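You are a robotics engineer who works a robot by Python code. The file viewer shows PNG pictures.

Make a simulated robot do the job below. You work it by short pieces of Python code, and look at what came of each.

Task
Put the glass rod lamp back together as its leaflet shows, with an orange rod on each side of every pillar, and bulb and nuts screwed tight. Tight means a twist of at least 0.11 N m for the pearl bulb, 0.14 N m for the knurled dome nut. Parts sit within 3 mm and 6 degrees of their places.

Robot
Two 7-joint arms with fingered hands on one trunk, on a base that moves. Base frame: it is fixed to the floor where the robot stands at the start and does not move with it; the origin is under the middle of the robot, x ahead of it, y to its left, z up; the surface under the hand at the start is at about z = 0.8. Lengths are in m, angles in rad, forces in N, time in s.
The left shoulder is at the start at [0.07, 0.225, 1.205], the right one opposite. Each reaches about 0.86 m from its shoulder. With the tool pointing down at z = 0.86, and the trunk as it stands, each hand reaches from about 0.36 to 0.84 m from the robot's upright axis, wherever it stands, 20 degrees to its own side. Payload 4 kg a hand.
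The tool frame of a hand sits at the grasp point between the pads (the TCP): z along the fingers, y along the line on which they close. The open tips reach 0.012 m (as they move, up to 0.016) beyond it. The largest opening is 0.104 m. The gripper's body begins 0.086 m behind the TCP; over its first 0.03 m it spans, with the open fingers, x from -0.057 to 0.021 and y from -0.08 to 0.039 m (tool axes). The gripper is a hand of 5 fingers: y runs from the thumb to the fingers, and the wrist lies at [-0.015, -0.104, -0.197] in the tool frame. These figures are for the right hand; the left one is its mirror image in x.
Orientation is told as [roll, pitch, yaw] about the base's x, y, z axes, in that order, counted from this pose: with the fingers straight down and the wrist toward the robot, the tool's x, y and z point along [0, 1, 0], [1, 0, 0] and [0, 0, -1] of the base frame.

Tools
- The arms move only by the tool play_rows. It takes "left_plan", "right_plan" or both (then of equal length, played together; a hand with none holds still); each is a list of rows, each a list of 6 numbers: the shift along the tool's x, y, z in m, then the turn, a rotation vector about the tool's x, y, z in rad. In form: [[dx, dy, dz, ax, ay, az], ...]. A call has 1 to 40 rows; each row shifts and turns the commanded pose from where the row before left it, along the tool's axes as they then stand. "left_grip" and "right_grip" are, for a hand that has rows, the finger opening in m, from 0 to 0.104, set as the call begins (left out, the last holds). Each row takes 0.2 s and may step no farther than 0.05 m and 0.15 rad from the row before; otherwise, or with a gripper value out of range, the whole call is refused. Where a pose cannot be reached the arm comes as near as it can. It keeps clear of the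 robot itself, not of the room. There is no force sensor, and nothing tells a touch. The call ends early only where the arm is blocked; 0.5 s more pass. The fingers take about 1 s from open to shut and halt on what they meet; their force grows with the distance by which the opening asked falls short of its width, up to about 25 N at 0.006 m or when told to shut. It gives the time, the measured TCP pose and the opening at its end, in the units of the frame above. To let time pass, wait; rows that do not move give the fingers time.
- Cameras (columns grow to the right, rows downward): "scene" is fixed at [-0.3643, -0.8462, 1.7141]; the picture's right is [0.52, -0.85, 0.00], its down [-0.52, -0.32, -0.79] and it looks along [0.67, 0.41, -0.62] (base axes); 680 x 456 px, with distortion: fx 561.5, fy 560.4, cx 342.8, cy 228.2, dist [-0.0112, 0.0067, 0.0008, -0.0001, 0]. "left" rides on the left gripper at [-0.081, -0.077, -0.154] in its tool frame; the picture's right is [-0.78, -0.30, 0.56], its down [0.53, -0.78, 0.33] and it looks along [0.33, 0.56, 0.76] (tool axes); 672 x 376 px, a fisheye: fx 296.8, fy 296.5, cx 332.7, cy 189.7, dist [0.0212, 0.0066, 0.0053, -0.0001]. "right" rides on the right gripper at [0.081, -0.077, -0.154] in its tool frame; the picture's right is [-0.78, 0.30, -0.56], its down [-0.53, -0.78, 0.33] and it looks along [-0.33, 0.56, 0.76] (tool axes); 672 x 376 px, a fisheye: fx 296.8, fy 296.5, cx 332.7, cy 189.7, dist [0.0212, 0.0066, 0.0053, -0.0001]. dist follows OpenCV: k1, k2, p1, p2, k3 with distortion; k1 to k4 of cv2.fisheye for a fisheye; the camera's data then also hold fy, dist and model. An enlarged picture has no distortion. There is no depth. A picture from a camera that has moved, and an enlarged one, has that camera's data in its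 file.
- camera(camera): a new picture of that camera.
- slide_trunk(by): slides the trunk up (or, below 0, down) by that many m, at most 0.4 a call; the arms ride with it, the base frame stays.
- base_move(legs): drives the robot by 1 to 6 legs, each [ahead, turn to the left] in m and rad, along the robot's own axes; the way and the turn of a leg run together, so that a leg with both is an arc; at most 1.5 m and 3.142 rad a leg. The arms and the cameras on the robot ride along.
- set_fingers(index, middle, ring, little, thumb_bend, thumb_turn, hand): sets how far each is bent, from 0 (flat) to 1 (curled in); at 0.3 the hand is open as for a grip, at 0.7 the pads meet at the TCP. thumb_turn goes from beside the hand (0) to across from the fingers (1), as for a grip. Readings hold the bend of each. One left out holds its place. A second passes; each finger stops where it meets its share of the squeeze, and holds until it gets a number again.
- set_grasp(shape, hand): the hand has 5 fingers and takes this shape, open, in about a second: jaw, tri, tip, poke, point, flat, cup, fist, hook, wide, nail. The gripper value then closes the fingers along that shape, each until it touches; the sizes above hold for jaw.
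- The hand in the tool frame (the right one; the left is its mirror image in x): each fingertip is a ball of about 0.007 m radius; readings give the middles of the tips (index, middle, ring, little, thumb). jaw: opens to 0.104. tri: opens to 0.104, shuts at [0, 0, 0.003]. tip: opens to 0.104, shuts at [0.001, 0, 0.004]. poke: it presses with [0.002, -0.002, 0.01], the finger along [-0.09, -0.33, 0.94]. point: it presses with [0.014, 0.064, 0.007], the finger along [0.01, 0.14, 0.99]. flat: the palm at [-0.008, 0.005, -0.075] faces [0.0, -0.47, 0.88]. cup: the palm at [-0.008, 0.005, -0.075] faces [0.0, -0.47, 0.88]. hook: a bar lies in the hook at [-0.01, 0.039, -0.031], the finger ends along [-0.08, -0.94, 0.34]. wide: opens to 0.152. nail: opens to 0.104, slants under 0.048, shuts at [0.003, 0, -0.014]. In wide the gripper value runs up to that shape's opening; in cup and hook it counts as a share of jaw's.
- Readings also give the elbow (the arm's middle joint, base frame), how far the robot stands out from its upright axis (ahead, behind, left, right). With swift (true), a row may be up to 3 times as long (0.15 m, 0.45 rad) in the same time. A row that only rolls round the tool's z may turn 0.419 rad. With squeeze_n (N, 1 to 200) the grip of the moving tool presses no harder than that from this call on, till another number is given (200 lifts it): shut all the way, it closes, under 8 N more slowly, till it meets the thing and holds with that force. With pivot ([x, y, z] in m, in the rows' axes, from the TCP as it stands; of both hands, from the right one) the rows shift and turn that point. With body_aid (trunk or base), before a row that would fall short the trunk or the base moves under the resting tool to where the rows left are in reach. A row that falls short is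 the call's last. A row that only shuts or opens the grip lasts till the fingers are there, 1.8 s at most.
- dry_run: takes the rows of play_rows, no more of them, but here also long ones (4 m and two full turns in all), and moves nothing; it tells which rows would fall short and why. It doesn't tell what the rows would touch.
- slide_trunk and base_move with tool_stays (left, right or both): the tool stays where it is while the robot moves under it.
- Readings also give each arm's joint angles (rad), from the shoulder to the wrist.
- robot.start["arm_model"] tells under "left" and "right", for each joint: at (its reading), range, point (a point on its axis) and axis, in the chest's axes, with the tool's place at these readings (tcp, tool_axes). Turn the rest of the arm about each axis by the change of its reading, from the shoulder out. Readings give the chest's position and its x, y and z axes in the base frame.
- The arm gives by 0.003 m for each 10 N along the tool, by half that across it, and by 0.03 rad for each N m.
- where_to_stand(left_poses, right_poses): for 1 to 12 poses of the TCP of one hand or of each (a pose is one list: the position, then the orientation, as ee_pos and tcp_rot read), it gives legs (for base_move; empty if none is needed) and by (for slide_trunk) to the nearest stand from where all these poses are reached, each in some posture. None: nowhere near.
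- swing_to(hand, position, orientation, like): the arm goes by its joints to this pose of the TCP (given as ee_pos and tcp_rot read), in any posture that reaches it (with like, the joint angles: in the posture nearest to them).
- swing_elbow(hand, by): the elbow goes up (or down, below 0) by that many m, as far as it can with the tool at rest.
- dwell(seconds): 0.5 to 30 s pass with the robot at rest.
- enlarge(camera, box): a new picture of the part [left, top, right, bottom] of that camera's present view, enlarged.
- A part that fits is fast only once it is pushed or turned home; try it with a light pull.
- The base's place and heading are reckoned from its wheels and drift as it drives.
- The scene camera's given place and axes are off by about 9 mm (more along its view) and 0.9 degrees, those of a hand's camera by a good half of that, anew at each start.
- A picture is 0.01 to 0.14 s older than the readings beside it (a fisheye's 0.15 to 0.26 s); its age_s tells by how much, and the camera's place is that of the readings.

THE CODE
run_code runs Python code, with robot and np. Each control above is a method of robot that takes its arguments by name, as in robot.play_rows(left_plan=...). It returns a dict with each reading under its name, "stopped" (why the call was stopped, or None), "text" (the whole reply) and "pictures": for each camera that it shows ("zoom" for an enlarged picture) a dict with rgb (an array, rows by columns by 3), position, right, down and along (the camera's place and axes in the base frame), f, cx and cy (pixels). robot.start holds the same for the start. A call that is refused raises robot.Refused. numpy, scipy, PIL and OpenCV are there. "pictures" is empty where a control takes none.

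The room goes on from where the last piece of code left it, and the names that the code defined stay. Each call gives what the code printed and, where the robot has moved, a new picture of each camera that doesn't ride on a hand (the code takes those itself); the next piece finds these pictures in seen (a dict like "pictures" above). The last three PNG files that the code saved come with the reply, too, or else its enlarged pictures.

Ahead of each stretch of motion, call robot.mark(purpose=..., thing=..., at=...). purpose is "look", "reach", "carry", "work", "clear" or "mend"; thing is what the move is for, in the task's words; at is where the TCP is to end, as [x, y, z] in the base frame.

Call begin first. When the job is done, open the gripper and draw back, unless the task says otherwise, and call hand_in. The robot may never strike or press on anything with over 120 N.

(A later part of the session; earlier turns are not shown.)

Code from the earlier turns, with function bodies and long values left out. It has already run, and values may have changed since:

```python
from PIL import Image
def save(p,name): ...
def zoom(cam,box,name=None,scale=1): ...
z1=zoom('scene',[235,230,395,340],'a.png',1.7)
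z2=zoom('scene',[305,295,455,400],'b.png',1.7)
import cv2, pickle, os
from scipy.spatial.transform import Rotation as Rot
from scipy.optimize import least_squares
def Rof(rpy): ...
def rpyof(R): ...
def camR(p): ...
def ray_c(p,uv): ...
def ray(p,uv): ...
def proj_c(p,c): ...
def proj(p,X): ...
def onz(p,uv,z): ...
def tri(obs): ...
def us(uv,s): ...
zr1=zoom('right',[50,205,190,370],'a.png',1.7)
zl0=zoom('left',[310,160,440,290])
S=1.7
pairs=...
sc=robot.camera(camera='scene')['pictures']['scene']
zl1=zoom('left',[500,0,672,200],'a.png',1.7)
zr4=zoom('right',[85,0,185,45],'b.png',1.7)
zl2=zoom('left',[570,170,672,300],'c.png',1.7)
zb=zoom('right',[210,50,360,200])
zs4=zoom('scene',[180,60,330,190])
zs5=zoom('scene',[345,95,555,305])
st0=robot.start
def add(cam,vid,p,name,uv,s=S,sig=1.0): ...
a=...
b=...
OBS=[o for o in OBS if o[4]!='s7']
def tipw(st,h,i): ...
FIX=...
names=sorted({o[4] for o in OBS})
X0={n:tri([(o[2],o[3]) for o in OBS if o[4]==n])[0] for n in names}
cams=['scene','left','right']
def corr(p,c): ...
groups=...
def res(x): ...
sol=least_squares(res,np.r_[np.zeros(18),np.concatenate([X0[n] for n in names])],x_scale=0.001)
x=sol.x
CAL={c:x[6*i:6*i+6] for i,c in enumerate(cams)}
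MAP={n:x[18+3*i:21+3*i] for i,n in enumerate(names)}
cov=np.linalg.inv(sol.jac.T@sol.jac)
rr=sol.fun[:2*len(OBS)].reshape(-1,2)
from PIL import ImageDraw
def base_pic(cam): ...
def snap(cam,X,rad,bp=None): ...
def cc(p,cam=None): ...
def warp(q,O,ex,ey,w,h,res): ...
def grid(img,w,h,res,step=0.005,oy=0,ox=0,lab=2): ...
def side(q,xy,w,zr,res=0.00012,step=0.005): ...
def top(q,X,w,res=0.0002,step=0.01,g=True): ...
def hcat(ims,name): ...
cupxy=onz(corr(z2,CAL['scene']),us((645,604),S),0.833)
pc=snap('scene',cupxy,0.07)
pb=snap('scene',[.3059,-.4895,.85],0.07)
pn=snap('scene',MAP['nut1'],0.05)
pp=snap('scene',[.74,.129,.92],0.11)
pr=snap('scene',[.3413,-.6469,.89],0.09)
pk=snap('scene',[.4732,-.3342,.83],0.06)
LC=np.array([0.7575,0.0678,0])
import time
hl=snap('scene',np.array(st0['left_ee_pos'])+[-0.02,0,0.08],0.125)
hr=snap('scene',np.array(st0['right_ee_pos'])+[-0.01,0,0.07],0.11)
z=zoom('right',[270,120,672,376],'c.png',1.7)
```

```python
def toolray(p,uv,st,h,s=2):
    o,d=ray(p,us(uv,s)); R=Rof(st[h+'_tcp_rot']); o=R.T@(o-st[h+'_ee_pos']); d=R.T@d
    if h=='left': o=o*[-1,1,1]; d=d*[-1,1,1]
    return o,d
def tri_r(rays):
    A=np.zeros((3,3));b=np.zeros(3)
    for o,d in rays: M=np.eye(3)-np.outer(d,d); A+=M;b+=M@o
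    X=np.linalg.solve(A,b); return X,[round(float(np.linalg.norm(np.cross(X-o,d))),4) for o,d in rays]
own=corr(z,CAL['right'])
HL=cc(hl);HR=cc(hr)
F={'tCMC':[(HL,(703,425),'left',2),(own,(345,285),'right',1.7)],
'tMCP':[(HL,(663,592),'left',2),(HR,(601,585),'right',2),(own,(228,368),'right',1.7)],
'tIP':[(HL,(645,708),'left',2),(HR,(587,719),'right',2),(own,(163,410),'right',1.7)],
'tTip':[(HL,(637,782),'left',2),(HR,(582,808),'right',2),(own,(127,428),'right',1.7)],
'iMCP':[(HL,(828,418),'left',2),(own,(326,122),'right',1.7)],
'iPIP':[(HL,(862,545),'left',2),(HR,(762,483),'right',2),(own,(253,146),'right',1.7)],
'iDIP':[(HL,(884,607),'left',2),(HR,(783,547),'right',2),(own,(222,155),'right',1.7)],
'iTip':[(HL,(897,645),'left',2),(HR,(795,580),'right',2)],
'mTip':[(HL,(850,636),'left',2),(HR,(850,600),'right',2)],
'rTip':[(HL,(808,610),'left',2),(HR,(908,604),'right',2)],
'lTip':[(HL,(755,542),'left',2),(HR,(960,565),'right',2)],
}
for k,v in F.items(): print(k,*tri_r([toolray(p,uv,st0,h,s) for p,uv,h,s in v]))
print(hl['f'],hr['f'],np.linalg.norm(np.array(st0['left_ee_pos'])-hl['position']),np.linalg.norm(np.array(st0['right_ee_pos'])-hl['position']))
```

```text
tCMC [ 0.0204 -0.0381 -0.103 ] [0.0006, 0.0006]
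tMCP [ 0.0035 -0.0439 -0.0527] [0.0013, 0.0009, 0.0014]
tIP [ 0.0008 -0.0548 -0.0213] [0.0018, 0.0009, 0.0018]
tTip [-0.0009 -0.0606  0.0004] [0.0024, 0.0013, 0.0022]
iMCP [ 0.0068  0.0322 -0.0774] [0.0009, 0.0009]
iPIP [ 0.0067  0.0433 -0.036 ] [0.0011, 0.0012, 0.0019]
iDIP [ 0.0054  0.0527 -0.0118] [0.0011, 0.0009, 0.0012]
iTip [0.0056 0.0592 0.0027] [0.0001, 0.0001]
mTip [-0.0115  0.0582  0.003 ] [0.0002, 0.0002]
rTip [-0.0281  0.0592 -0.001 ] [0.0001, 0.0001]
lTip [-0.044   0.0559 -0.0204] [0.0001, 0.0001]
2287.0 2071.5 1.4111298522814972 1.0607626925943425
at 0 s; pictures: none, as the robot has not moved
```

```python
SC=corr(sc,CAL['scene'])
ZL2=corr(zl2,CAL['left'])
for n,uv in dict(a=(300,477),b=(738,905),c=(1165,560),d=(1000,740)).items(): print('table',n,onz(SC,us(uv,2),0.805))
for n,uv in dict(a=(100,800),b=(880,1135),c=(62,700),d=(22,100)).items(): print('tableL',n,onz(ZL2,us(uv,S),0.805))
print('leg foot',onz(SC,us((396,778),2),0.0))
for n,uv in dict(a=(340,778),b=(440,805),c=(495,880),d=(225,815)).items(): print('base',n,onz(SC,us(uv,2),0.28),onz(SC,us(uv,2),0.2))
for n,uv in dict(tr=(1090,342),br=(976,588),back=(1060,512)).items(): print('leaf',n,onz(SC,us(uv,2),1.068 if n=='tr' else 0.806))
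z=zoom('scene',[0,200,340,456],'a.png',1.7)
z=zoom('scene',[380,300,680,456],'b.png',1.5)
z=zoom('right',[0,150,200,376],'c.png',1.3)
```

```text
table a [0.2835 0.1435 0.805 ]
table b [ 0.0804 -0.6105  0.805 ]
table c [ 0.7031 -0.8136  0.805 ]
table d [ 0.3634 -0.7407  0.805 ]
tableL a [0.3202 0.2838 0.805 ]
tableL b [ 0.2274 -0.0518  0.805 ]
tableL c [0.3691 0.2993 0.805 ]
tableL d [0.856  0.1718 0.805 ]
leg foot [0.3623 0.2402 0.    ]
base a [0.1984 0.1335 0.28  ] [0.23   0.1883 0.2   ]
base b [ 0.2429 -0.0253  0.28  ] [0.277  0.0207 0.2   ]
base c [ 0.1932 -0.1706  0.28  ] [ 0.2245 -0.1328  0.2   ]
base d [0.0637 0.2293 0.28  ] [0.0877 0.2895 0.2   ]
leaf tr [ 0.6798 -0.676   1.068 ]
leaf br [ 0.5455 -0.6463  0.806 ]
leaf back [ 0.7193 -0.6858  0.806 ]
at 0 s; pictures: a.png, b.png, c.png
```

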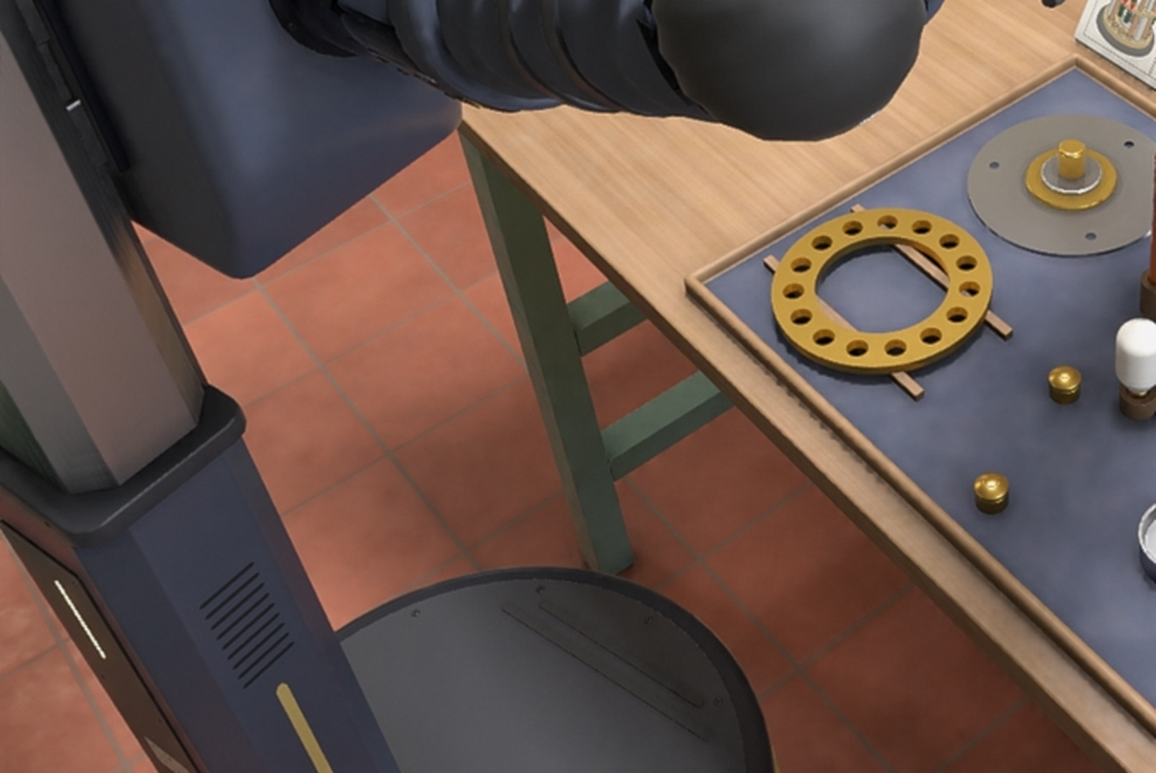

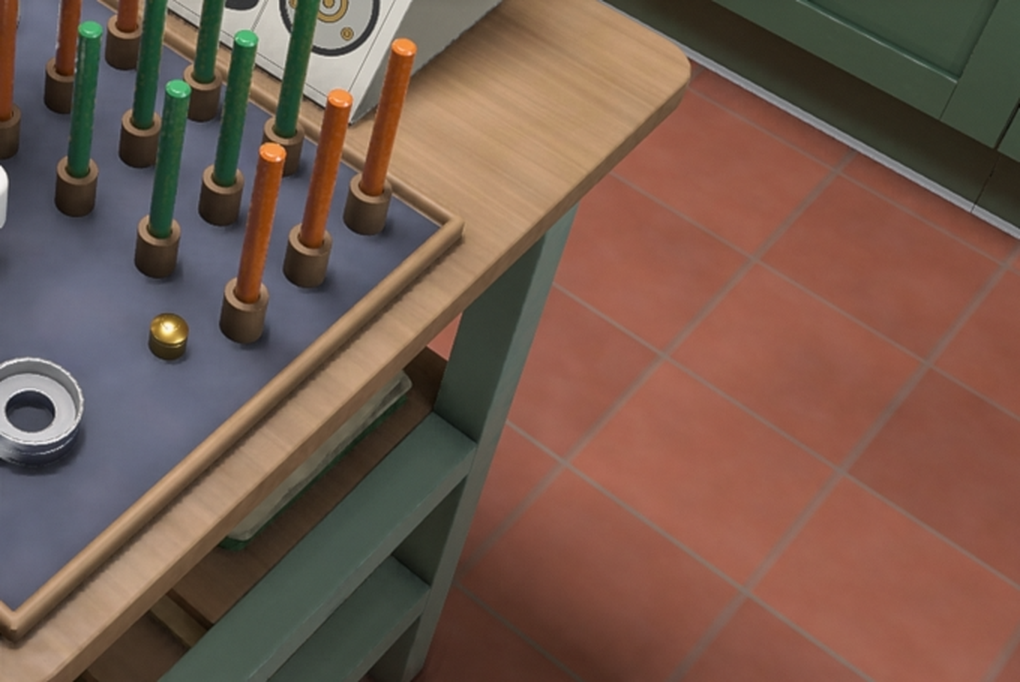

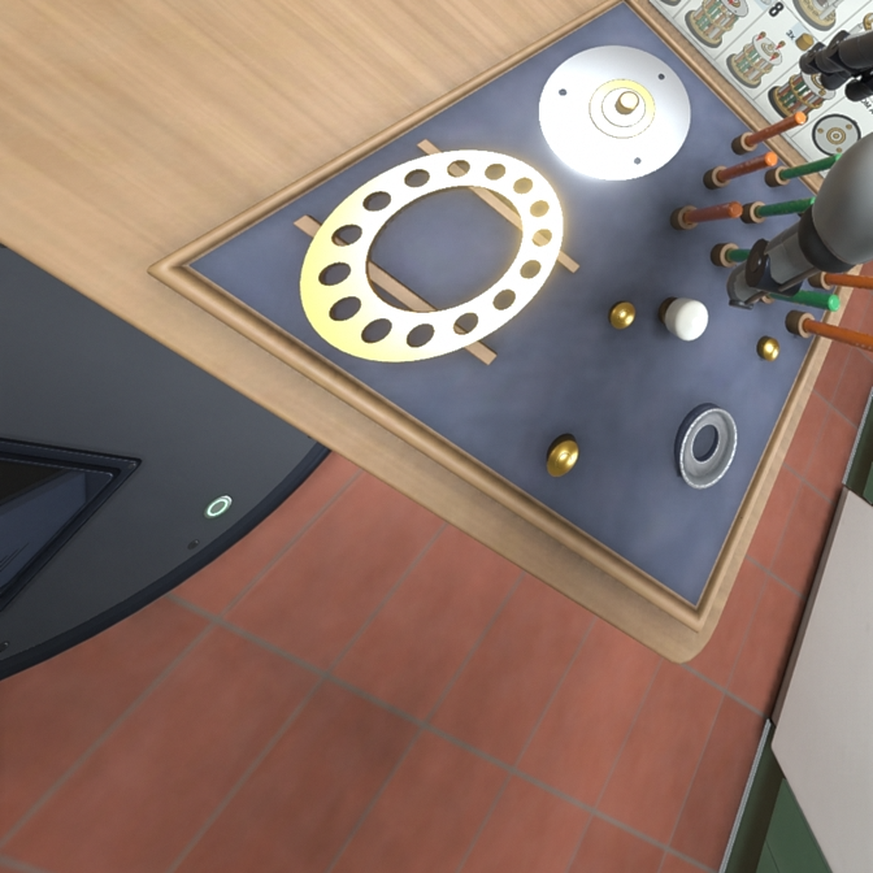

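```python
AM=st0['arm_model']
def rodr(a,t):
    K=np.array([[0,-a[2],a[1]],[a[2],0,-a[0]],[-a[1],a[0],0]]); return np.eye(3)+np.sin(t)*K+(1-np.cos(t))*K@K
class Arm:
    def __init__(s,h):
        m=AM[h]; s.h=h; s.q0=np.array(m['at']); s.rng=np.array(m['range']); s.P=np.array(m['point']); s.A=np.array(m['axis']); s.A/=np.linalg.norm(s.A,axis=1)[:,None]
        s.t=np.array(m['tcp']); u,_,vt=np.linalg.svd(np.array(m['tool_axes']).T); s.R=u@vt
    def fk(s,q):
        R=np.eye(3);t=np.zeros(3);Ps=[];As=[]
        for i in range(7):
            Ps.append(R@s.P[i]+t); As.append(R@s.A[i]); Ri=rodr(s.A[i],q[i]-s.q0[i]); t=t+R@(s.P[i]-Ri@s.P[i]); R=R@Ri
        return R@s.t+t,R@s.R,np.array(Ps),np.array(As)
    def ik(s,p,R,q,it=60,center=0.15):
        q=np.array(q,float); mid=s.rng.mean(1); half=(s.rng[:,1]-s.rng[:,0])/2
        for k in range(it):
            t,Rq,Ps,As=s.fk(q); e=np.r_[p-t,0.3*Rot.from_matrix(R@Rq.T).as_rotvec()]
            J=np.r_[np.cross(As,t-Ps).T,0.3*As.T]
            lo=q-s.rng[:,0]; hi=s.rng[:,1]-q
            g=(np.exp(-lo/0.25)-np.exp(-hi/0.25))*center*(1 if k<it-8 else 0)
            Jp=J.T@np.linalg.inv(J@J.T+1e-4*np.eye(6)); dq=Jp@e+(np.eye(7)-Jp@J)@g
            n=np.abs(dq).max(); q=np.clip(q+dq*min(1,0.4/max(n,1e-9)),s.rng[:,0],s.rng[:,1])
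        t,Rq,Ps,As=s.fk(q)
        err=np.linalg.norm(p-t)+0.3*np.linalg.norm(Rot.from_matrix(R@Rq.T).as_rotvec())
        return q,err,np.minimum(q-s.rng[:,0],s.rng[:,1]-q),Ps
ARM={h:Arm(h) for h in('left','right')}
def Rz(a): return rodr(np.array([0,0,1.]),a)
D=np.pi/180
def tochest(stand,p,R):
    x,y,hd,dz=stand; M=Rz(hd); return M.T@(np.array(p)-[x,y,1.205+dz]),M.T@R
def sweep(stand,p,h='right',q0=None,y0=20,pitch=0):
    A=ARM[h]; q=q0 if q0 is not None else A.q0; out={}
    qs,err,m,Ps=A.ik(*tochest(stand,p,Rof([0,pitch,y0*D])),q,80)
    for sgn in(1,-1):
        q=qs
        for y in range(y0,y0+sgn*200,sgn*15):
            q,err,m,Ps=A.ik(*tochest(stand,p,Rof([0,pitch,y*D])),q,25)
            if err>0.001 or m.min()<0.06: break
            out[y]=q
    return out
t0=time.time()
for stand in [(0.13,-0.02,0,0.05),(0.13,-0.02,0,0.15),(0.13,-0.02,0,0.24),(0.13,-0.02,20*D,0.05),(0.13,-0.02,20*D,0.15),(0.13,-0.02,20*D,0.24)]:
    print(np.round(stand,2))
    for n,p,y0 in [('cup',(.7575,.068,.85),20),('bulb',(.7575,.068,.91),20),('rodlo',(.7575,.068,.975),20),('rodhi',(.7575,.068,1.10),20),('nutfar',(.82,.055,1.0),20),('pcup',(.216,-.575,.825),-40),('pring',(.295,-.28,.825),-10),('pnut',(.188,-.449,.82),-40),('prod',(.456,-.678,.95),-10)]:
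        o=sweep(stand,p,y0=y0); print('  ',n,(min(o),max(o)) if o else None,end='')
    print()
print(time.time()-t0)
```

```text
[ 0.13 -0.02  0.    0.05]
   cup None   bulb None   rodlo None   rodhi None   nutfar None   pcup (-40, 155)   pring None   pnut (-55, 110)   prod (-175, 125)
[ 0.13 -0.02  0.    0.15]
   cup None   bulb None   rodlo None   rodhi None   nutfar None   pcup None   pring (-130, 80)   pnut None   prod (-190, 95)
[ 0.13 -0.02  0.    0.24]
   cup None   bulb None   rodlo None   rodhi None   nutfar None   pcup None   pring (-190, 95)   pnut None   prod (-25, 50)
[ 0.13 -0.02  0.35  0.05]
   cup None   bulb None   rodlo None   rodhi None   nutfar None   pcup None   pring (-10, 125)   pnut None   prod (-205, 110)
[ 0.13 -0.02  0.35  0.15]
   cup None   bulb None   rodlo None   rodhi None   nutfar None   pcup None   pring (-145, 110)   pnut None   prod (-55, 80)
[ 0.13 -0.02  0.35  0.24]
   cup (-25, 65)   bulb None   rodlo None   rodhi None   nutfar None   pcup None   pring (-175, 125)   pnut None   prod (-55, 35)
5.340261459350586
at 0 s; pictures: none, as the robot has not moved
```

```python
A=ARM['right']
for q4 in (0.035,0.1,0.2,0.3,0.5,0.8,1.2,1.6,2.0,2.3,2.5):
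    q=A.q0.copy(); q[3]=q4; t,R,Ps,As=A.fk(q); print(q4,round(np.linalg.norm(Ps[5]-Ps[1]),4),end=' | ')
print()
rng=np.random.default_rng(0)
def iks(stand,p,R,h='right',n=12):
    A=ARM[h]; out=[]
    for k in range(n):
        q=rng.uniform(A.rng[:,0]*.8,A.rng[:,1]*.8) if k else A.q0
        q,err,m,Ps=A.ik(*tochest(stand,p,R),q,60)
        out.append((err,m.min(),int(m.argmin())+1,q,Ps[3]))
    return sorted(out,key=lambda o:(o[0]>0.001,-o[1] if o[0]<=0.001 else o[0]))
for stand in [(0.13,-0.02,20*D,0.05),(0.13,-0.02,20*D,0.15)]:
  for y in(-30,20,70,110):
    for o in iks(stand,(.7575,.068,.975),Rof([0,0,y*D]))[:2]: print(stand[3],y,round(o[0],4),round(o[1],2),o[2],np.round(o[3],2),np.round(o[4],2))
```

```text
0.035 0.6407 | 0.1 0.6413 | 0.2 0.6409 | 0.3 0.6389 | 0.5 0.6301 | 0.8 0.6052 | 1.2 0.551 | 1.6 0.4749 | 2.0 0.3799 | 2.3 0.2985 | 2.5 0.2405 | 
0.05 -30 0.0 0.45 6 [ 1.61  0.34 -1.89  1.45 -2.08  1.56 -1.08] [ 0.39 -0.32  0.01]
0.05 -30 0.0 0.15 6 [ 0.69 -0.18 -0.29  1.45 -0.58 -1.86  0.97] [ 0.29 -0.16 -0.24]
0.05 20 0.0 0.73 3 [ 1.58  0.61 -1.84  1.67  0.91 -1.06  1.31] [ 0.35 -0.4  -0.  ]
0.05 20 0.0 0.61 5 [ 1.54  0.62 -1.78  1.67 -2.25  1.08 -1.85] [ 0.35 -0.4  -0.01]
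0.05 70 0.0 0.69 3 [ 1.6   0.68 -1.88  1.47  1.71 -0.65 -0.14] [ 0.34 -0.42  0.  ]
0.05 70 0.0 0.67 6 [ 0.85  0.46 -0.63  1.47  1.02 -1.34 -0.31] [ 0.31 -0.36 -0.19]
0.05 110 0.0 0.85 3 [ 1.5   0.53 -1.72  1.07 -0.92  1.1   1.9 ] [ 0.36 -0.38 -0.02]
0.05 110 0.0 0.65 5 [ 1.49  0.53 -1.7   1.07  2.21 -1.1  -1.24] [ 0.36 -0.38 -0.03]
0.15 -30 0.0 0.55 6 [ 1.41  0.29 -1.9   1.32  0.9  -1.45  2.1 ] [ 0.39 -0.3  -0.06]
0.15 -30 0.0 0.55 3 [ 1.47  0.26 -2.02  1.31 -2.15  1.39 -1.  ] [ 0.39 -0.29 -0.04]
0.15 20 0.0 0.55 2 [ 0.51  0.15 -0.42  1.54  0.08 -1.35  0.42] [ 0.24 -0.27 -0.28]
0.15 20 0.0 0.52 2 [ 0.49  0.12 -0.38  1.54  0.06 -1.35  0.38] [ 0.24 -0.26 -0.28]
0.15 70 0.0 1.03 2 [ 1.12  0.63 -1.42  1.34  1.39 -0.74 -0.24] [ 0.32 -0.4  -0.12]
0.15 70 0.0 0.91 2 [ 0.81  0.51 -0.85  1.34  1.1  -1.04 -0.37] [ 0.29 -0.37 -0.19]
0.15 110 0.0 0.84 6 [ 1.15  0.44 -1.31  0.9   1.86 -1.17 -1.32] [ 0.35 -0.35 -0.12]
0.15 110 0.0 0.77 6 [ 1.08  0.42 -1.13  0.9  -1.43  1.24  1.84] [ 0.35 -0.34 -0.14]
at 0 s; pictures: none, as the robot has not moved
```

```python
def pk1(w,u,v):
    u=u-w*(w@u); v=v-w*(w@v); return np.arctan2(w@np.cross(u,v),u@v)
def dec3(a,b,c,R):
    """R = rot(a,t1) rot(b,t2) rot(c,t3)"""
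    v=R@c; ab=a@b; al=(ab*(b@c)-a@v)/(ab*ab-1); be=(ab*(a@v)-b@c)/(ab*ab-1); x=np.cross(a,b)
    g2=(1-al*al-be*be-2*al*be*ab)/(x@x); g=np.sqrt(max(g2,0)); out=[]
    for sg in(1,-1):
        z=al*a+be*b+sg*g*x; t2=pk1(b,c,z); t1=pk1(a,z,v)
        Rr=(rodr(a,t1)@rodr(b,t2)).T@R; p=np.cross(c,b); t3=pk1(c,p,Rr@p); out.append((t1,t2,t3))
    return out
def wrap(q,rng):
    mid=rng.mean(1); return (q-mid+np.pi)%(2*np.pi)-np.pi+mid
for A in ARM.values():
    A.q4=np.linspace(0.12,2.513,400); A.W4=np.array([A.P[3]+rodr(A.A[3],t-A.q0[3])@(A.P[5]-A.P[3])-A.P[1] for t in A.q4]); A.d4=np.linalg.norm(A.W4,axis=1)
def aik(h,p,R,phis=np.arange(-20,121,10)*D,branch=-1):
    """chest frame; phi: 0 elbow down, 90 deg elbow out to own side"""
    A=ARM[h]; Rt=R@A.R.T; W=p+Rt@(A.P[5]-A.t)-A.P[1]; d=np.linalg.norm(W)
    if d>A.d4[0] or d<A.d4[-1]: return []
    q4=np.interp(-d,-A.d4,A.q4); R4=rodr(A.A[3],q4-A.q0[3]); w0=A.P[3]+R4@(A.P[5]-A.P[3])-A.P[1]; w0/=np.linalg.norm(w0)
    e0=A.P[3]-A.P[1]; e0=e0-w0*(w0@e0); e0/=np.linalg.norm(e0); w=W/d
    dn=np.array([-0.5,0,-1.]); dn=dn-w*(w@dn); dn/=np.linalg.norm(dn); ou=np.cross(dn,w)*(1 if h=='right' else -1)
    out=[]
    for ph in phis:
        e=np.cos(ph)*dn+np.sin(ph)*ou; Rs=np.array([w,e,np.cross(w,e)]).T@np.array([w0,e0,np.cross(w0,e0)])
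        el=A.P[1]+Rs@(A.P[3]-A.P[1])
        for t in dec3(A.A[0],A.A[1],A.A[2],Rs):
            qa=wrap(A.q0[:3]+t,A.rng[:3])
            if (qa<A.rng[:3,0]).any() or (qa>A.rng[:3,1]).any(): continue
            for u in dec3(A.A[4],A.A[5],A.A[6],(Rs@R4).T@Rt):
                q=np.r_[qa,q4,wrap(A.q0[4:]+u,A.rng[4:])]
                if branch and q[5]*branch<0: continue
                m=np.minimum(q-A.rng[:,0],A.rng[:,1]-q)
                if m.min()>0: out.append((m.min(),ph,q,el))
    return out
A=ARM['right']
for o in aik('right',A.t,A.R): print(round(o[1]/D),round(o[0],2),np.round(o[2],2),np.round(o[3],2))
def ymap(stand,p,h='right',ys=range(-120,181,15),pitch=0):
    s=''
    for y in ys:
        o=[k for k in aik(h,*tochest(stand,p,Rof([0,pitch,y*D])),phis=np.arange(10,131,20)*D) if abs(k[3][1])>0.2 or k[3][0]>0.25]
        s+=str(min(9,int(max(k[0] for k in o)*10))) if o else '.'
    return s
print('yaw -120..180 step 15; 0 at index 8')
for stand in [(0.13,-0.02,0,0.05),(0.13,-0.02,0,0.15),(0.13,-0.02,20*D,0.05),(0.13,-0.02,20*D,0.15)]:
    print(np.round(stand,2))
    for n,p in [('cup',(.7575,.068,.85)),('bulb',(.7575,.068,.91)),('rodlo',(.7575,.068,.975)),('rodhi',(.7575,.068,1.10)),('nutfar',(.82,.055,1.0)),('nutleft',(.738,.129,1.0)),('pcup',(.216,-.575,.825)),('pring',(.295,-.28,.825)),('pnut',(.188,-.449,.82)),('prod',(.456,-.678,.95)),('prodA',(.392,-.456,1.0))]:
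        print(f'  {n:8s}',ymap(stand,p))
```

```text
20 0.12 [ 0.22  1.09  0.54  2.26  1.26 -1.88  0.41] [ 0.12 -0.52 -0.14]
30 0.26 [ 0.    1.22  0.65  2.26  1.34 -1.73  0.45] [ 0.09 -0.54 -0.1 ]
40 0.26 [-0.37  1.33  0.92  2.26  1.41 -1.57  0.49] [ 0.06 -0.55 -0.06]
40 0.2 [ 2.77  1.81 -2.22  2.26  1.41 -1.57  0.49] [ 0.06 -0.55 -0.06]
50 0.09 [-1.06  1.39  1.52  2.26  1.47 -1.41  0.51] [ 0.03 -0.55 -0.02]
50 0.26 [ 2.08  1.76 -1.62  2.26  1.47 -1.41  0.51] [ 0.03 -0.55 -0.02]
60 0.26 [ 1.34  1.8  -0.99  2.26  1.53 -1.25  0.52] [ 0.02 -0.55  0.02]
70 0.26 [ 0.93  1.9  -0.67  2.26  1.6  -1.09  0.52] [ 0.   -0.54  0.07]
80 0.26 [ 0.71  2.03 -0.55  2.26  1.67 -0.92  0.51] [-0.01 -0.53  0.12]
90 0.26 [ 0.55  2.16 -0.5   2.26  1.76 -0.76  0.48] [-0.01 -0.5   0.16]
100 0.26 [ 0.43  2.3  -0.49  2.26  1.87 -0.61  0.42] [-0.   -0.48  0.2 ]
110 0.13 [ 0.33  2.43 -0.5   2.26  2.04 -0.46  0.3 ] [ 0.01 -0.45  0.24]
yaw -120..180 step 15; 0 at index 8
[ 0.13 -0.02  0.    0.05]
  cup      ......12344443.......
  bulb     .....0123455543......
  rodlo    .....0234455543......
  rodhi    .....12344555542.....
  nutfar   ......12344431.......
  nutleft  ......012334432......
  pcup     33322234433322232110.
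  pring    10000...0000111222222
  pnut     00........22212334432
  prod     666666566645542110.01
  prodA    00......0123345554432
[ 0.13 -0.02  0.    0.15]
  cup      .......012331........
  bulb     ......02334432.......
  rodlo    ......123444442......
  rodhi    .....12344555441.....
  nutfar   .......123332........
  nutleft  .......12233331......
  pcup     433323344544333321001
  pring    333333333334445555555
  pnut     22012..00223332233344
  prod     566888877766543...001
  prodA    010000011234555556432
[ 0.13 -0.02  0.35  0.05]
  cup      ..233456799999986....
  bulb     ..2343466899999875...
  rodlo    .122344567889997753..
  rodhi    ..01234457789987532..
  nutfar   ...24456689999861....
  nutleft  ..01245467899998752..
  pcup     0......33321000100.00
  pring    00..0000......1211111
  pnut     ............000000000
  prod     44345555432343210.123
  prodA    .......01111101223332
[ 0.13 -0.02  0.35  0.15]
  cup      ....345678898873.....
  bulb     ...34566899999874....
  rodlo    ..2334566899999873...
  rodhi    .012344576889997643..
  nutfar   ...2456689999974.....
  nutleft  ...223456789998763...
  pcup     2000..13343322210.011
  pring    33223333420.012254444
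  pnut     10.........1221111.12
  prod     54566655553333...0123
  prodA    000..0012322223444432
at 0 s; pictures: none, as the robot has not moved
```

```python
print('           -120    0     90    180')
for stand in [(0.13,0.0,10*D,0.12),(0.12,0.02,12*D,0.12),(0.13,0.02,12*D,0.17),(0.10,0.04,15*D,0.12)]:
    x_,y_=stand[:2]
    print(np.round(stand,2),'u',round(.967*x_-.255*y_,3),'leg dist',round(np.hypot(.365-x_,.245-y_),3))
    for n,p in [('cup',(.7575,.068,.85)),('bulb',(.7575,.068,.91)),('rodlo',(.7575,.068,.975)),('rodfar',(.809,.105,1.10)),('nutfar',(.82,.055,1.0)),('nutleft',(.738,.129,1.0)),('pcup',(.216,-.575,.825)),('pbulb',(.306,-.49,.875)),('pring',(.295,-.28,.825)),('pnut',(.188,-.449,.82)),('prod',(.456,-.678,.95)),('prodA',(.392,-.456,1.0)),('prodAhi',(.392,-.456,1.13))]:
        print(f'  {n:8s}',ymap(stand,p))
```

```text
-120    0     90    180
[0.13 0.   0.17 0.12] u 0.126 leg dist 0.339
  cup      .....2456677765......
  bulb     ....234567787764.....
  rodlo    ...13456678888763....
  rodfar   .....2345667665......
  nutfar   ....13456777764......
  nutleft  ....1234566777653....
  pcup     322223334433222210.02
  pbulb    222111223333322222221
  pring    222222222311132344443
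  pnut     20.......023321111000
  prod     67667777655443...0012
  prodA    10....012233334555432
  prodAhi  0......01111123343321
[0.12 0.02 0.21 0.12] u 0.111 leg dist 0.333
  cup      ....24567788875......
  bulb     ...2345678888875.....
  rodlo    ..123456789999874....
  rodfar   ....23456778776......
  nutfar   ....34567888874......
  nutleft  ...12345677887764....
  pcup     33223334543322220.012
  pbulb    233222223433322212110
  pring    222222223..1122324444
  pnut     1........133221111000
  prod     776677666554.......33
  prodA    110000112323234554431
  prodAhi  00....001111123333211
[0.13 0.02 0.21 0.17] u 0.121 leg dist 0.325
  cup      .....3456777762......
  bulb     ....345677888773.....
  rodlo    ...24456789998873....
  rodfar   ....234567787761.....
  nutfar   ....34567888874......
  nutleft  ...02345677887764....
  pcup     3333333455443321.0113
  pbulb    432222223443422321100
  pring    443344444432343366655
  pnut     21......1233332221012
  prod     666777777553.......34
  prodA    111111223433334454421
  prodAhi  0.....001222123343321
[0.1  0.04 0.26 0.12] u 0.087 leg dist 0.335
  cup      ....35678899875......
  bulb     ...3456789999985.....
  rodlo    ..233456799999874....
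  rodfar   ....34567889886......
  nutfar   ....45678999974......
  nutleft  ...23456789999875....
  pcup     433333455433222100022
  pbulb    243222234433312211100
  pring    22222223..11223323544
  pnut     1.......1233221111000
  prod     87677666654.........4
  prodA    211111223323234554320
  prodAhi  100.00112111123333210
at 0 s; pictures: none, as the robot has not moved
```

```python
Wp=np.array([-0.015,-0.104,-0.197]); Ha=np.array([0,0.602,0.798]); Hn=np.array([0,0.798,-0.602])
MCP=np.array([[0.006,0.031,-0.078],[-0.011,0.033,-0.080],[-0.028,0.031,-0.081],[-0.044,0.0245,-0.084]])
def seg(a,b,ra,rb,n=6): return [np.r_[a+(b-a)*t,ra+(rb-ra)*t] for t in np.linspace(0,1,n)]
def hand_spheres(tips):
    tips=np.array(tips,float); sp=[];lab=[]
    def put(l,s): sp.extend(s); lab.extend([l]*len(s))
    for i in range(4):
        m=MCP[i]; t=tips[i]; L=[0.0845,0.087,0.085,0.072][i]; d=t-m; c=np.linalg.norm(d); d/=c; n=np.cross(d,[1.,0,0]); n/=np.linalg.norm(n)
        b=np.sqrt(max(L*L-c*c,0))*0.42 if c<L-0.003 else 0.0
        p1=m+d*c*(0.5-0.3*b/0.04)+n*b; p2=m+d*c*(0.81+0.1*b/0.04)+n*b*0.6
        put('f%d'%i,seg(m,p1,0.0095,0.009)+seg(p1,p2,0.009,0.0085,4)+seg(p2,t,0.0085,0.007,4))
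    cm=np.array([0.008,-0.031,-0.098]); t=tips[4]; d=t-cm; mc=cm+d*0.44; ip=cm+d*0.77
    put('th',seg(cm,(cm+mc)/2,0.014,0.018,3)+seg((cm+mc)/2,mc,0.018,0.012,4)+seg(mc,ip,0.012,0.010,5)+seg(ip,t,0.010,0.0075,5))
    for f in np.linspace(0,1,6):
        k=np.array([0.007,0.025,-0.081])*(1-f)+np.array([-0.044,0.019,-0.086])*f; h=np.array([0.004,-0.027,-0.111])*(1-f)+np.array([-0.039,-0.027,-0.111])*f
        w=np.array([-0.003,-0.052,-0.126])*(1-f)+np.array([-0.027,-0.052,-0.126])*f
        put('palm',seg(k,h,0.0135,0.0175,7)+seg(h,w,0.0175,0.022,4))
    for s,r in((0.082,0.034),(0.07,0.036),(0.058,0.036),(0.04,0.028)):
        put('flange',[np.r_[Wp+Ha*s+r*(np.cos(t)*np.array([1.,0,0])+np.sin(t)*Hn),0.008] for t in np.linspace(0,2*np.pi,24,endpoint=False)])
    put('wrist',[np.r_[Wp,0.047]])
    cam=np.array([0.081,-0.077,-0.154])+np.array([0.33,-0.56,-0.76])*0.012
    put('cam',[np.r_[cam,0.024]]+seg(np.array([0.025,-0.08,-0.165]),cam,0.011,0.011,6))
    return np.array(sp),lab
def draw_sph(q,sp,st,h,scale=2):
    im=cv2.resize(np.ascontiguousarray(q['rgb']),None,fx=scale,fy=scale,interpolation=cv2.INTER_CUBIC); m=np.zeros(im.shape[:2],'uint8')
    P=sp[:,:3]*([-1,1,1] if h=='left' else 1)@Rof(st[h+'_tcp_rot']).T+st[h+'_ee_pos']; uv=proj(q,P); dep=(P-q['position'])@camR(q)[:,2]
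    for (u,v),r,d in zip(uv,sp[:,3],dep): cv2.circle(m,(int((u+.5)*scale),int((v+.5)*scale)),int(r/d*q['f']*scale),255,-1)
    cs,_=cv2.findContours(m,cv2.RETR_LIST,cv2.CHAIN_APPROX_NONE); cv2.drawContours(im,cs,-1,(255,0,0),1); return im
sp,lab=hand_spheres(st0['right_fingertips'])
Image.fromarray(draw_sph(HL,sp,st0,'left')[:, 200:1000]).save('a.png')
Image.fromarray(draw_sph(HR,sp,st0,'right')[:, 100:1050]).save('b.png')
```

```text
at 0 s; pictures: a.png, b.png
```

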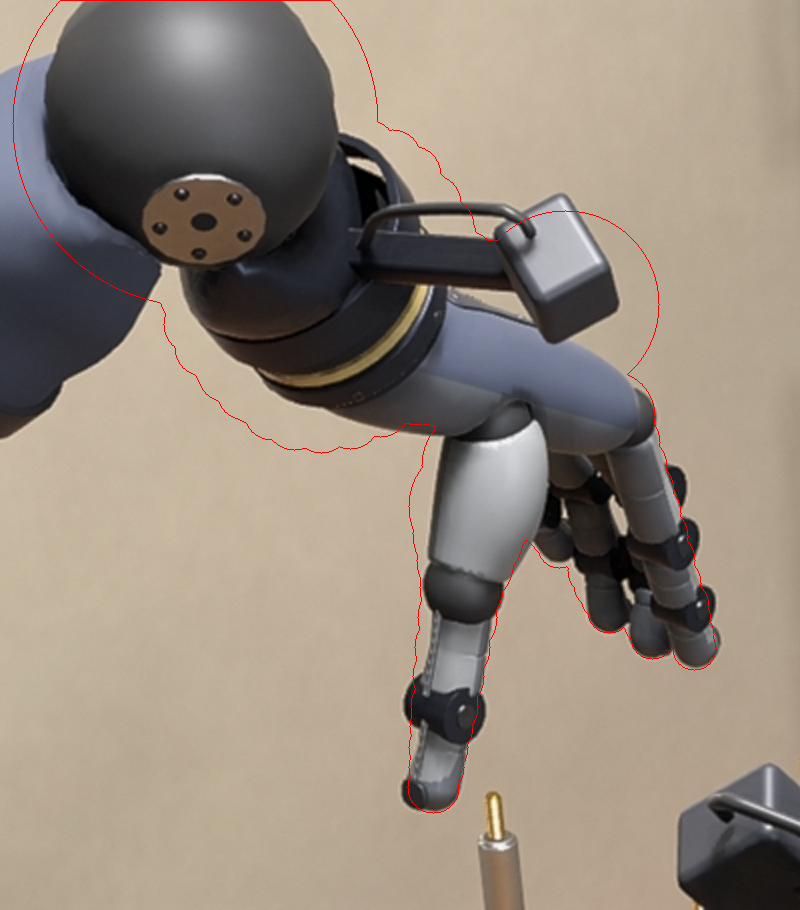

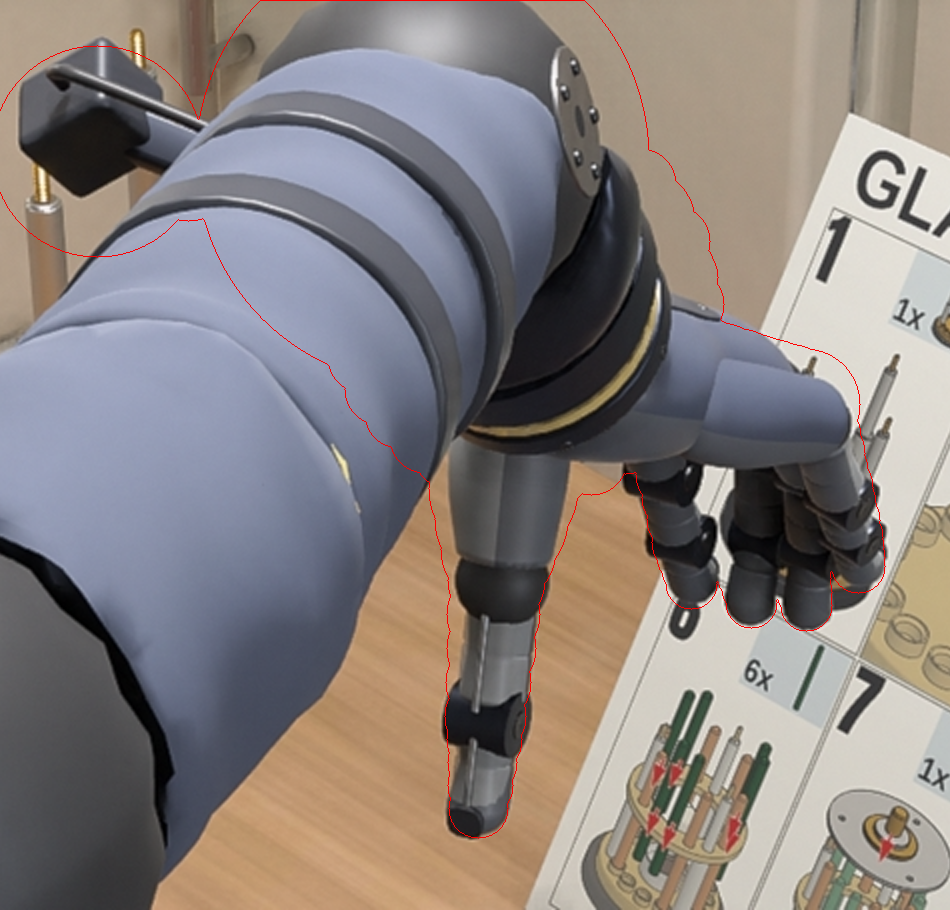

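```python
_hs=hand_spheres
def hand_spheres(tips):
    sp,lab=_hs(tips); sp=sp.copy()
    for i,l in enumerate(lab):
        if l=='flange':
            s=(sp[i,:3]-Wp)@Ha; c=Wp+Ha*s; sp[i,:3]=c+(sp[i,:3]-c)*0.76
        if l=='wrist': sp[i,3]=0.041
    return sp,lab
LAMP=dict(c=np.array([0.7575,0.0678]),a=-132*D,R=0.0635,z=0.835)
def lpos(k,z=0): a=LAMP['a']+k*24*D; return np.r_[LAMP['c']+LAMP['R']*np.array([np.cos(a),np.sin(a)]),z]
def cyl_d(P,r,c,R,z0,z1):
    dr=np.hypot(P[:,0]-c[0],P[:,1]-c[1])-R; dz=np.maximum(P[:,2]-z1,z0-P[:,2])
    return np.where((dr>0)|(dz>0),np.hypot(np.maximum(dr,0),np.maximum(dz,0)),np.maximum(dr,dz))-r
def pillars():
    o=[];z=LAMP['z']
    for k in(0,5,10): o+=[(lpos(k),0.010,z,z+.078),(lpos(k),0.007,z,z+.1495),(lpos(k),0.003,z,z+.167)]
    return o
def clear(sp,lab,p,R,cyls,h='right',up=0):
    P=sp[:,:3]*([-1,1,1] if h=='left' else 1)@R.T+p
    d=np.min([cyl_d(P,sp[:,3],c,r,z0-up,z1) for c,r,z0,z1 in cyls],0); i=d.argmin(); return d[i],lab[i]
def tri_tips(w): return [[0.006,w/2+.007,0.006],[-0.011,w/2+.007,0.007],[-0.028,-0.005,-0.05],[-0.042,-0.005,-0.058],[0,-w/2-.007,0.004]]
def grip_pose(c,yaw,roll=0,pitch=0,off=(-0.002,0,0.004)):
    """TCP pose that has tool point off at world point c"""
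    R=Rz(yaw)@Rof([roll,pitch,0]); return np.array(c)-R@np.array(off),R
sp,lab=hand_spheres(tri_tips(0.067))
for pitch in(-10,0,10):
  for roll in(0,-5,-10):
    print('cup',pitch,roll,[(y,round(clear(sp,lab,*grip_pose(np.r_[LAMP['c'],0.849],y*D,roll*D,pitch*D),pillars(),up=1)[0]*1000)) for y in range(-48,7,6)])
sp,lab=hand_spheres(tri_tips(0.044))
for pitch in(-5,0,5):
  for roll in(0,-4,-8):
    print('bulb',pitch,roll,[round(clear(sp,lab,*grip_pose(np.r_[LAMP['c'],0.910],y*D,roll*D,pitch*D),pillars(),up=1)[0]*1000) for y in range(-40,81,8)])
print(Rof([-10*D,0,0]))
```

```text
cup -10 0 [(-48, -4), (-42, -1), (-36, 1), (-30, 0), (-24, -2), (-18, -4), (-12, -7), (-6, -10), (0, -14), (6, -19)]
cup -10 -5 [(-48, -14), (-42, -8), (-36, -3), (-30, 1), (-24, 5), (-18, 5), (-12, 3), (-6, 0), (0, -4), (6, -9)]
cup -10 -10 [(-48, -23), (-42, -19), (-36, -13), (-30, -8), (-24, -3), (-18, 2), (-12, 6), (-6, 6), (0, 5), (6, 2)]
cup 0 0 [(-48, -2), (-42, 2), (-36, 1), (-30, 0), (-24, -1), (-18, -3), (-12, -6), (-6, -8), (0, -10), (6, -14)]
cup 0 -5 [(-48, -12), (-42, -8), (-36, -2), (-30, 3), (-24, 5), (-18, 6), (-12, 4), (-6, 2), (0, 0), (6, -3)]
cup 0 -10 [(-48, -22), (-42, -18), (-36, -13), (-30, -8), (-24, -3), (-18, 1), (-12, 5), (-6, 6), (0, 3), (6, 1)]
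cup 10 0 [(-48, 1), (-42, 2), (-36, 2), (-30, 1), (-24, 0), (-18, 0), (-12, 1), (-6, -2), (0, -3), (6, -6)]
cup 10 -5 [(-48, -4), (-42, -1), (-36, -1), (-30, -2), (-24, -1), (-18, 1), (-12, -1), (-6, -1), (0, -4), (6, -8)]
cup 10 -10 [(-48, -8), (-42, -8), (-36, -7), (-30, -4), (-24, -1), (-18, -1), (-12, -1), (-6, -3), (0, -6), (6, -8)]
bulb -5 0 [5, 6, 6, 5, 4, 4, 5, 5, 4, 3, -1, -1, 1, 1, 2, 5]
bulb -5 -4 [1, 4, 9, 12, 11, 10, 8, 6, 6, 5, 2, 3, 1, -1, -1, 1]
bulb -5 -8 [-3, -1, 3, 8, 14, 11, 9, 8, 9, 7, 6, 7, 3, -1, -3, -3]
bulb 0 0 [7, 8, 9, 9, 10, 9, 4, 0, 0, -2, -5, -3, 1, 3, 5, 7]
bulb 0 -4 [6, 8, 11, 14, 13, 8, 3, 2, 3, -1, -1, 2, 6, 6, 5, 6]
bulb 0 -8 [3, 3, 6, 9, 11, 6, 4, 4, 4, 2, 3, 6, 9, 6, 3, 3]
bulb 5 0 [9, 10, 9, 10, 8, 5, -1, -4, -3, -7, -7, -3, 1, 4, 6, 9]
bulb 5 -4 [8, 7, 8, 9, 8, 3, -1, -3, -2, -5, -3, 2, 7, 10, 10, 8]
bulb 5 -8 [5, 6, 9, 8, 7, 2, -1, 0, -2, -2, 2, 7, 10, 7, 6, 5]
[[ 0.      1.      0.    ]
 [ 0.9848  0.     -0.1736]
 [-0.1736  0.     -0.9848]]
at 0 s; pictures: none, as the robot has not moved
```

```python
from scipy.ndimage import map_coordinates, gaussian_filter1d
from scipy.spatial.transform import Slerp
ST=dict(st0)
def upd(r):
    global ST
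    ST={**ST,**{k:v for k,v in r.items() if k not in('pictures',)}}
    if r.get('stopped'): print('STOPPED:',r['stopped'])
    return r
def pose(h,st=None):
    st=st or ST; return np.array(st[h+'_ee_pos'],float),Rof(st[h+'_tcp_rot'])
def show(h):
    p,R=pose(h); print(h,p,'rpy',np.round(rpyof(R)/D,2),'w',ST[h+'_gripper_width'],'q',ST[h+'_joint angles'],'t',ST['clock'])
def traj(start,wps,acc=0.35,wmax=0.72):
    """wps: (pos,R,speed,blend). returns the poses, one per row"""
    P=[np.array(start[0],float)]+[np.array(w[0],float) for w in wps]; Rs=[start[1]]+[w[1] for w in wps]; n=len(wps)
    ang=[Rot.from_matrix(Rs[i].T@Rs[i+1]).as_rotvec() for i in range(n)]
    L=[max(np.linalg.norm(P[i+1]-P[i]),0.25*np.linalg.norm(ang[i]),1e-6) for i in range(n)]; cum=np.r_[0,np.cumsum(L)]
    s=np.linspace(0,cum[-1],max(int(cum[-1]/0.0005),60))
    def at(x):
        i=min(np.searchsorted(cum,x,side='right')-1,n-1); f=(x-cum[i])/L[i]; return P[i]+(P[i+1]-P[i])*f,Rs[i]@Rot.from_rotvec(ang[i]*f).as_matrix(),i
    def sl(A,B,f): return A@Rot.from_rotvec(Rot.from_matrix(A.T@B).as_rotvec()*f).as_matrix()
    bl=[min(wps[i][3] if len(wps[i])>3 else 0,L[i]*0.5,L[i+1]*0.5) for i in range(n-1)]
    def pt(x):
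        for i,b in enumerate(bl):
            if b>0 and abs(x-cum[i+1])<b:
                a,Ra,_=at(cum[i+1]-b); c,Rc,_=at(cum[i+1]+b); f=(x-cum[i+1]+b)/(2*b)
                return (1-f)**2*a+2*f*(1-f)*P[i+1]+f*f*c, sl(sl(Ra,Rs[i+1],f),sl(Rs[i+1],Rc,f),f)
        return at(x)[:2]
    v=np.zeros(len(s))
    for k,x in enumerate(s):
        i=min(np.searchsorted(cum,x,side='right')-1,n-1); dl=np.linalg.norm(P[i+1]-P[i])/L[i]; da=np.linalg.norm(ang[i])/L[i]
        v[k]=min(min(wps[i][2],0.235)/max(dl,1e-6),wmax/max(da,1e-6),0.6)
    ds=s[1]-s[0]; v[0]=v[-1]=min(0.02,v[-1],v[0])
    for k in range(1,len(s)): v[k]=min(v[k],np.sqrt(v[k-1]**2+2*acc*ds))
    for k in range(len(s)-2,-1,-1): v[k]=min(v[k],np.sqrt(v[k+1]**2+2*acc*ds))
    t=np.r_[0,np.cumsum(ds/(0.5*(v[1:]+v[:-1])))]; N=max(1,int(np.ceil(t[-1]/0.2-0.05)))
    return [pt(np.interp(tt,t,s)) for tt in np.linspace(0,t[-1],N+1)[1:]]
def rows_of(start,poses):
    p,R=start; rows=[]
    for q,Q in poses:
        rows.append([float(a) for a in np.r_[R.T@(q-p),Rot.from_matrix(R.T@Q).as_rotvec()]]); p,R=q,Q
    return rows
LOG=[]
def go(right=None,left=None,dry=False,start=None,**kw):
    plans={}
    for h,w in(('right',right),('left',left)):
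        if w is not None:
            s0=(start or {}).get(h) or pose(h); plans[h]=rows_of(s0,traj(s0,w))
    n=max(len(v) for v in plans.values())
    for h in plans: plans[h]+=[[0.]*6]*(n-len(plans[h]))
    if dry:
        r=robot.dry_run(**{h+'_plan':v[:40] for h,v in plans.items()}); print(n,'rows;',r['text']); return r
    for i in range(0,n,40):
        r=upd(robot.play_rows(**{h+'_plan':v[i:i+40] for h,v in plans.items()},**(kw if i==0 else {})))
        if r.get('stopped'): break
    for h,w in(('right',right),('left',left)):
        if w is not None:
            p,R=pose(h); e=p-w[-1][0]; ea=Rot.from_matrix(R@w[-1][1].T).as_rotvec(); print(f'{h}: {n} rows, err mm',np.round(e*1000,1),'mrad',np.round(ea*1000,1)); show(h)
    return r
# ---------- edges
def circ(c,r,th,Rc=None):
    th=np.asarray(th); P=np.stack([r*np.cos(th),r*np.sin(th),0*th],1)
    return np.array(c)+(P if Rc is None else P@Rc.T)
def find_edges(q,uv,nrm,w,chan=None,sign=0,sm=1.0):
    img=q['rgb'].astype('float32'); ts=np.arange(-w-3,w+3.01,0.5); tg=np.stack([-nrm[:,1],nrm[:,0]],1); prof=0
    for o in(-1.5,0,1.5):
        X=uv[:,None,:]+nrm[:,None,:]*ts[None,:,None]+tg[:,None,:]*o
        prof=prof+np.stack([map_coordinates(img[...,k],[X[...,1],X[...,0]],order=1,mode='nearest') for k in range(3)],-1)/3
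    g=gaussian_filter1d(prof,2*sm,axis=1,order=1)*2
    m=np.linalg.norm(g,axis=2) if chan is None else (np.abs(g@np.array(chan)) if sign==0 else np.maximum(sign*(g@np.array(chan)),0))
    mw=m*np.exp(-0.5*(ts/(w*1.0))**2)*(np.abs(ts)<=w); k=mw.argmax(1).clip(1,len(ts)-2); i=np.arange(len(k))
    a,b,c=m[i,k-1],m[i,k],m[i,k+1]; off=np.where((b>=a)&(b>=c),0.5*(a-c)/np.minimum(a-2*b+c,-1e-6),0)
    H,W=img.shape[:2]; ok=(b>=a)&(b>=c)&(b>1.0)&(uv[:,0]>w+3)&(uv[:,0]<W-w-3)&(uv[:,1]>w+3)&(uv[:,1]<H-w-3)
    return uv+nrm*(ts[k]+0.5*off)[:,None],ok,b
def fit_edges(model,x0,ws=(8,4,2.5),prior=None,verbose=True):
    """model(x) -> list of (view, points3d, neighbours3d_outward, opts)"""
    x=np.array(x0,float)
    for w in ws:
        M=[]
        for q,P,Pn,o in model(x):
            uv=proj(q,P); t=np.gradient(uv,axis=0); n=np.stack([t[:,1],-t[:,0]],1); n/=np.linalg.norm(n,axis=1)[:,None]+1e-12
            n*=np.sign(np.sum(n*(proj(q,Pn)-uv),1))[:,None]
            m,ok,b=find_edges(q,uv,n,w,**o); M.append((m,ok,n))
        def f(y):
            r=[np.sum((proj(q,P)-m)*n,1)[ok] for (q,P,Pn,o),(m,ok,n) in zip(model(y),M)]
            if prior is not None: r.append(prior(y))
            return np.concatenate(r)
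        s=least_squares(f,x,loss='cauchy',f_scale=max(0.5,w/6),x_scale=1e-3); x=s.x
    if verbose: print('fit',x,'n',len(s.fun),'med px',round(float(np.median(np.abs(s.fun))),2),'inl',round(float(np.mean(np.abs(s.fun)<1)),2))
    return x
def cedge(q,c,r,a0=0,a1=360,n=48,Rc=None,**o):
    th=np.linspace(a0,a1,n)*D; return (q,circ(c,r,th,Rc),circ(c,r+1e-4,th,Rc),o)
def ledge(q,a,b,r,sd,n=24,**o):
    """silhouette line of a cylinder a-b, side sd=+-1"""
    a=np.array(a);b=np.array(b); ax=(b-a)/np.linalg.norm(b-a); v=a-q['position']; v=v-ax*(ax@v); dist=np.linalg.norm(v); v/=dist; e=np.cross(v,ax)*sd
    nn=e*np.sqrt(1-(r/dist)**2)-v*r/dist; P=a+np.linspace(0,1,n)[:,None]*(b-a)+nn*r; return (q,P,P+nn*1e-4,o)
def az(q,c): d=q['position'][:2]-np.array(c[:2]); return np.arctan2(d[1],d[0])/D
def overlay(q,items,scale=1.5,crop=True,pad=30):
    im=cv2.resize(np.ascontiguousarray(q['rgb']),None,fx=scale,fy=scale,interpolation=cv2.INTER_CUBIC); al=[]
    for it in items:
        if isinstance(it,tuple):
            if it[0] is not q: continue
            P=it[1]
        else: P=it
        uv=(proj(q,P)+.5)*scale-.5; al.append(uv)
        for u,v in uv:
            if abs(u)<1e4 and abs(v)<1e4: cv2.circle(im,(int(round(u*8)),int(round(v*8))),8,(255,0,0),-1,cv2.LINE_AA,3)
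    if crop and al:
        a=np.concatenate(al); lo=np.maximum(a.min(0)-pad,0).astype(int); hi=(a.max(0)+pad).astype(int); im=im[lo[1]:hi[1],lo[0]:hi[0]]
    return im
pc_r=snap('right',cupxy,0.045); qs=cc(pc); qr=cc(pc_r)
def mcup(x):
    c=np.array([x[0],x[1],0]); o=[]
    for q in(qs,qr):
        a=az(q,c)
        o+=[cedge(q,c+[0,0,x[2]],x[3],a+100,a+260),cedge(q,c+[0,0,x[4]],x[5],a-80,a+80,24),cedge(q,c+[0,0,x[4]],x[6],a+100,a+260,24),cedge(q,c+[0,0,x[7]],x[3],a-70,a+70,24)]
    return o
xc=fit_edges(mcup,[cupxy[0],cupxy[1],0.8325,0.0285,0.8225,0.0138,0.025,0.811],ws=(6,3,2))
hcat([overlay(qs,mcup(xc),2.5),overlay(qr,mcup(xc),1.3)],'a.png')
```

```text
Traceback (most recent call last):
  File "code19", line 112, in <module>
    pc_r=snap('right',cupxy,0.045); qs=cc(pc); qr=cc(pc_r)
  File "code9", line 11, in snap
    p=dict(robot.enlarge(camera=cam,box=[int(round(b)) for b in box])['pictures']['zoom']); p['cam']=cam
           ~~~~~~~~~~~~~^^^^^^^^^^^^^^^^^^^^^^^^^^^^^^^^^^^^^^^^^^^^^
Refused: 395 is not a number from 0 to 376
at 0 s; pictures: none, as the robot has not moved
```

```python
qs=cc(pc)
def mcup(x,views):
    c=np.array([x[0],x[1],0]); o=[]
    for q in views:
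        a=az(q,c)
        o+=[cedge(q,c+[0,0,x[2]],x[3],a+100,a+260),cedge(q,c+[0,0,x[4]],x[5],a-80,a+80,24),cedge(q,c+[0,0,x[4]],x[6],a+100,a+260,24),cedge(q,c+[0,0,x[7]],x[3],a-70,a+70,24),cedge(q,c+[0,0,x[2]],x[6],a-80,a+80,24)]
    return o
xc=fit_edges(lambda x:mcup(x,[qs]),[cupxy[0],cupxy[1],0.8325,0.0285,0.8225,0.0138,0.025,0.811],ws=(5,3,2),prior=lambda y:np.array([(y[7]-0.811)/0.00002]))
hcat([overlay(qs,mcup(xc,[qs]),4)],'a.png')
CUP=np.array([xc[0],xc[1],0.811])
for yaw in(-60,-40,-20,0):
    p,R=grip_pose(CUP+[0,0,0.014],yaw*D,-7*D,-3*D)
    o=aik('right',*tochest((0,0,0,0),p,R)); print(yaw,[(round(k[1]/D),round(k[0],2)) for k in o])
p,R=grip_pose(CUP+[0,0,0.014],-30*D,-7*D,-3*D)
go(right=[(p+[0,0,0.13],R,0.22,0.06),(p+[0,0,0.06],R,0.15,0),(p,R,0.08)],dry=True)
```

```text
fit [ 0.218  -0.5736  0.8283  0.0293  0.8192  0.0139  0.0255  0.811 ] n 94 med px 0.26 inl 0.9
-60 [(-20, np.float64(0.3)), (-10, np.float64(0.3)), (0, np.float64(0.3)), (10, np.float64(0.3)), (20, np.float64(0.3)), (30, np.float64(0.3)), (40, np.float64(0.29)), (50, np.float64(0.17)), (50, np.float64(0.05)), (60, np.float64(0.04)), (60, np.float64(0.14)), (70, np.float64(0.16)), (80, np.float64(0.21)), (90, np.float64(0.3)), (100, np.float64(0.3)), (110, np.float64(0.3)), (120, np.float64(0.3))]
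-40 [(-20, np.float64(0.33)), (-10, np.float64(0.33)), (0, np.float64(0.33)), (10, np.float64(0.33)), (20, np.float64(0.33)), (30, np.float64(0.33)), (40, np.float64(0.23)), (50, np.float64(0.11)), (60, np.float64(0.08)), (70, np.float64(0.18)), (80, np.float64(0.27)), (90, np.float64(0.32)), (100, np.float64(0.33)), (110, np.float64(0.33)), (120, np.float64(0.33))]
-20 [(-20, np.float64(0.41)), (-10, np.float64(0.41)), (0, np.float64(0.41)), (10, np.float64(0.41)), (20, np.float64(0.41)), (30, np.float64(0.35)), (40, np.float64(0.21)), (50, np.float64(0.08)), (60, np.float64(0.03)), (70, np.float64(0.13)), (80, np.float64(0.22)), (90, np.float64(0.31)), (100, np.float64(0.39)), (110, np.float64(0.41)), (120, np.float64(0.41))]
0 [(-20, np.float64(0.28)), (-10, np.float64(0.39)), (0, np.float64(0.51)), (10, np.float64(0.54)), (20, np.float64(0.49)), (30, np.float64(0.36)), (40, np.float64(0.22)), (50, np.float64(0.09)), (60, np.float64(0.05)), (70, np.float64(0.13)), (80, np.float64(0.22)), (90, np.float64(0.3)), (100, np.float64(0.38)), (110, np.float64(0.07)), (120, np.float64(0.1))]
15 rows; every row is in reach
right fingertips at the last pose, as now bent (base frame): [[0.272, -0.595, 0.828], [0.265, -0.61, 0.829], [0.256, -0.624, 0.835], [0.247, -0.633, 0.856], [0.168, -0.541, 0.823]]
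at 0 s; pictures: scene, a.png
```

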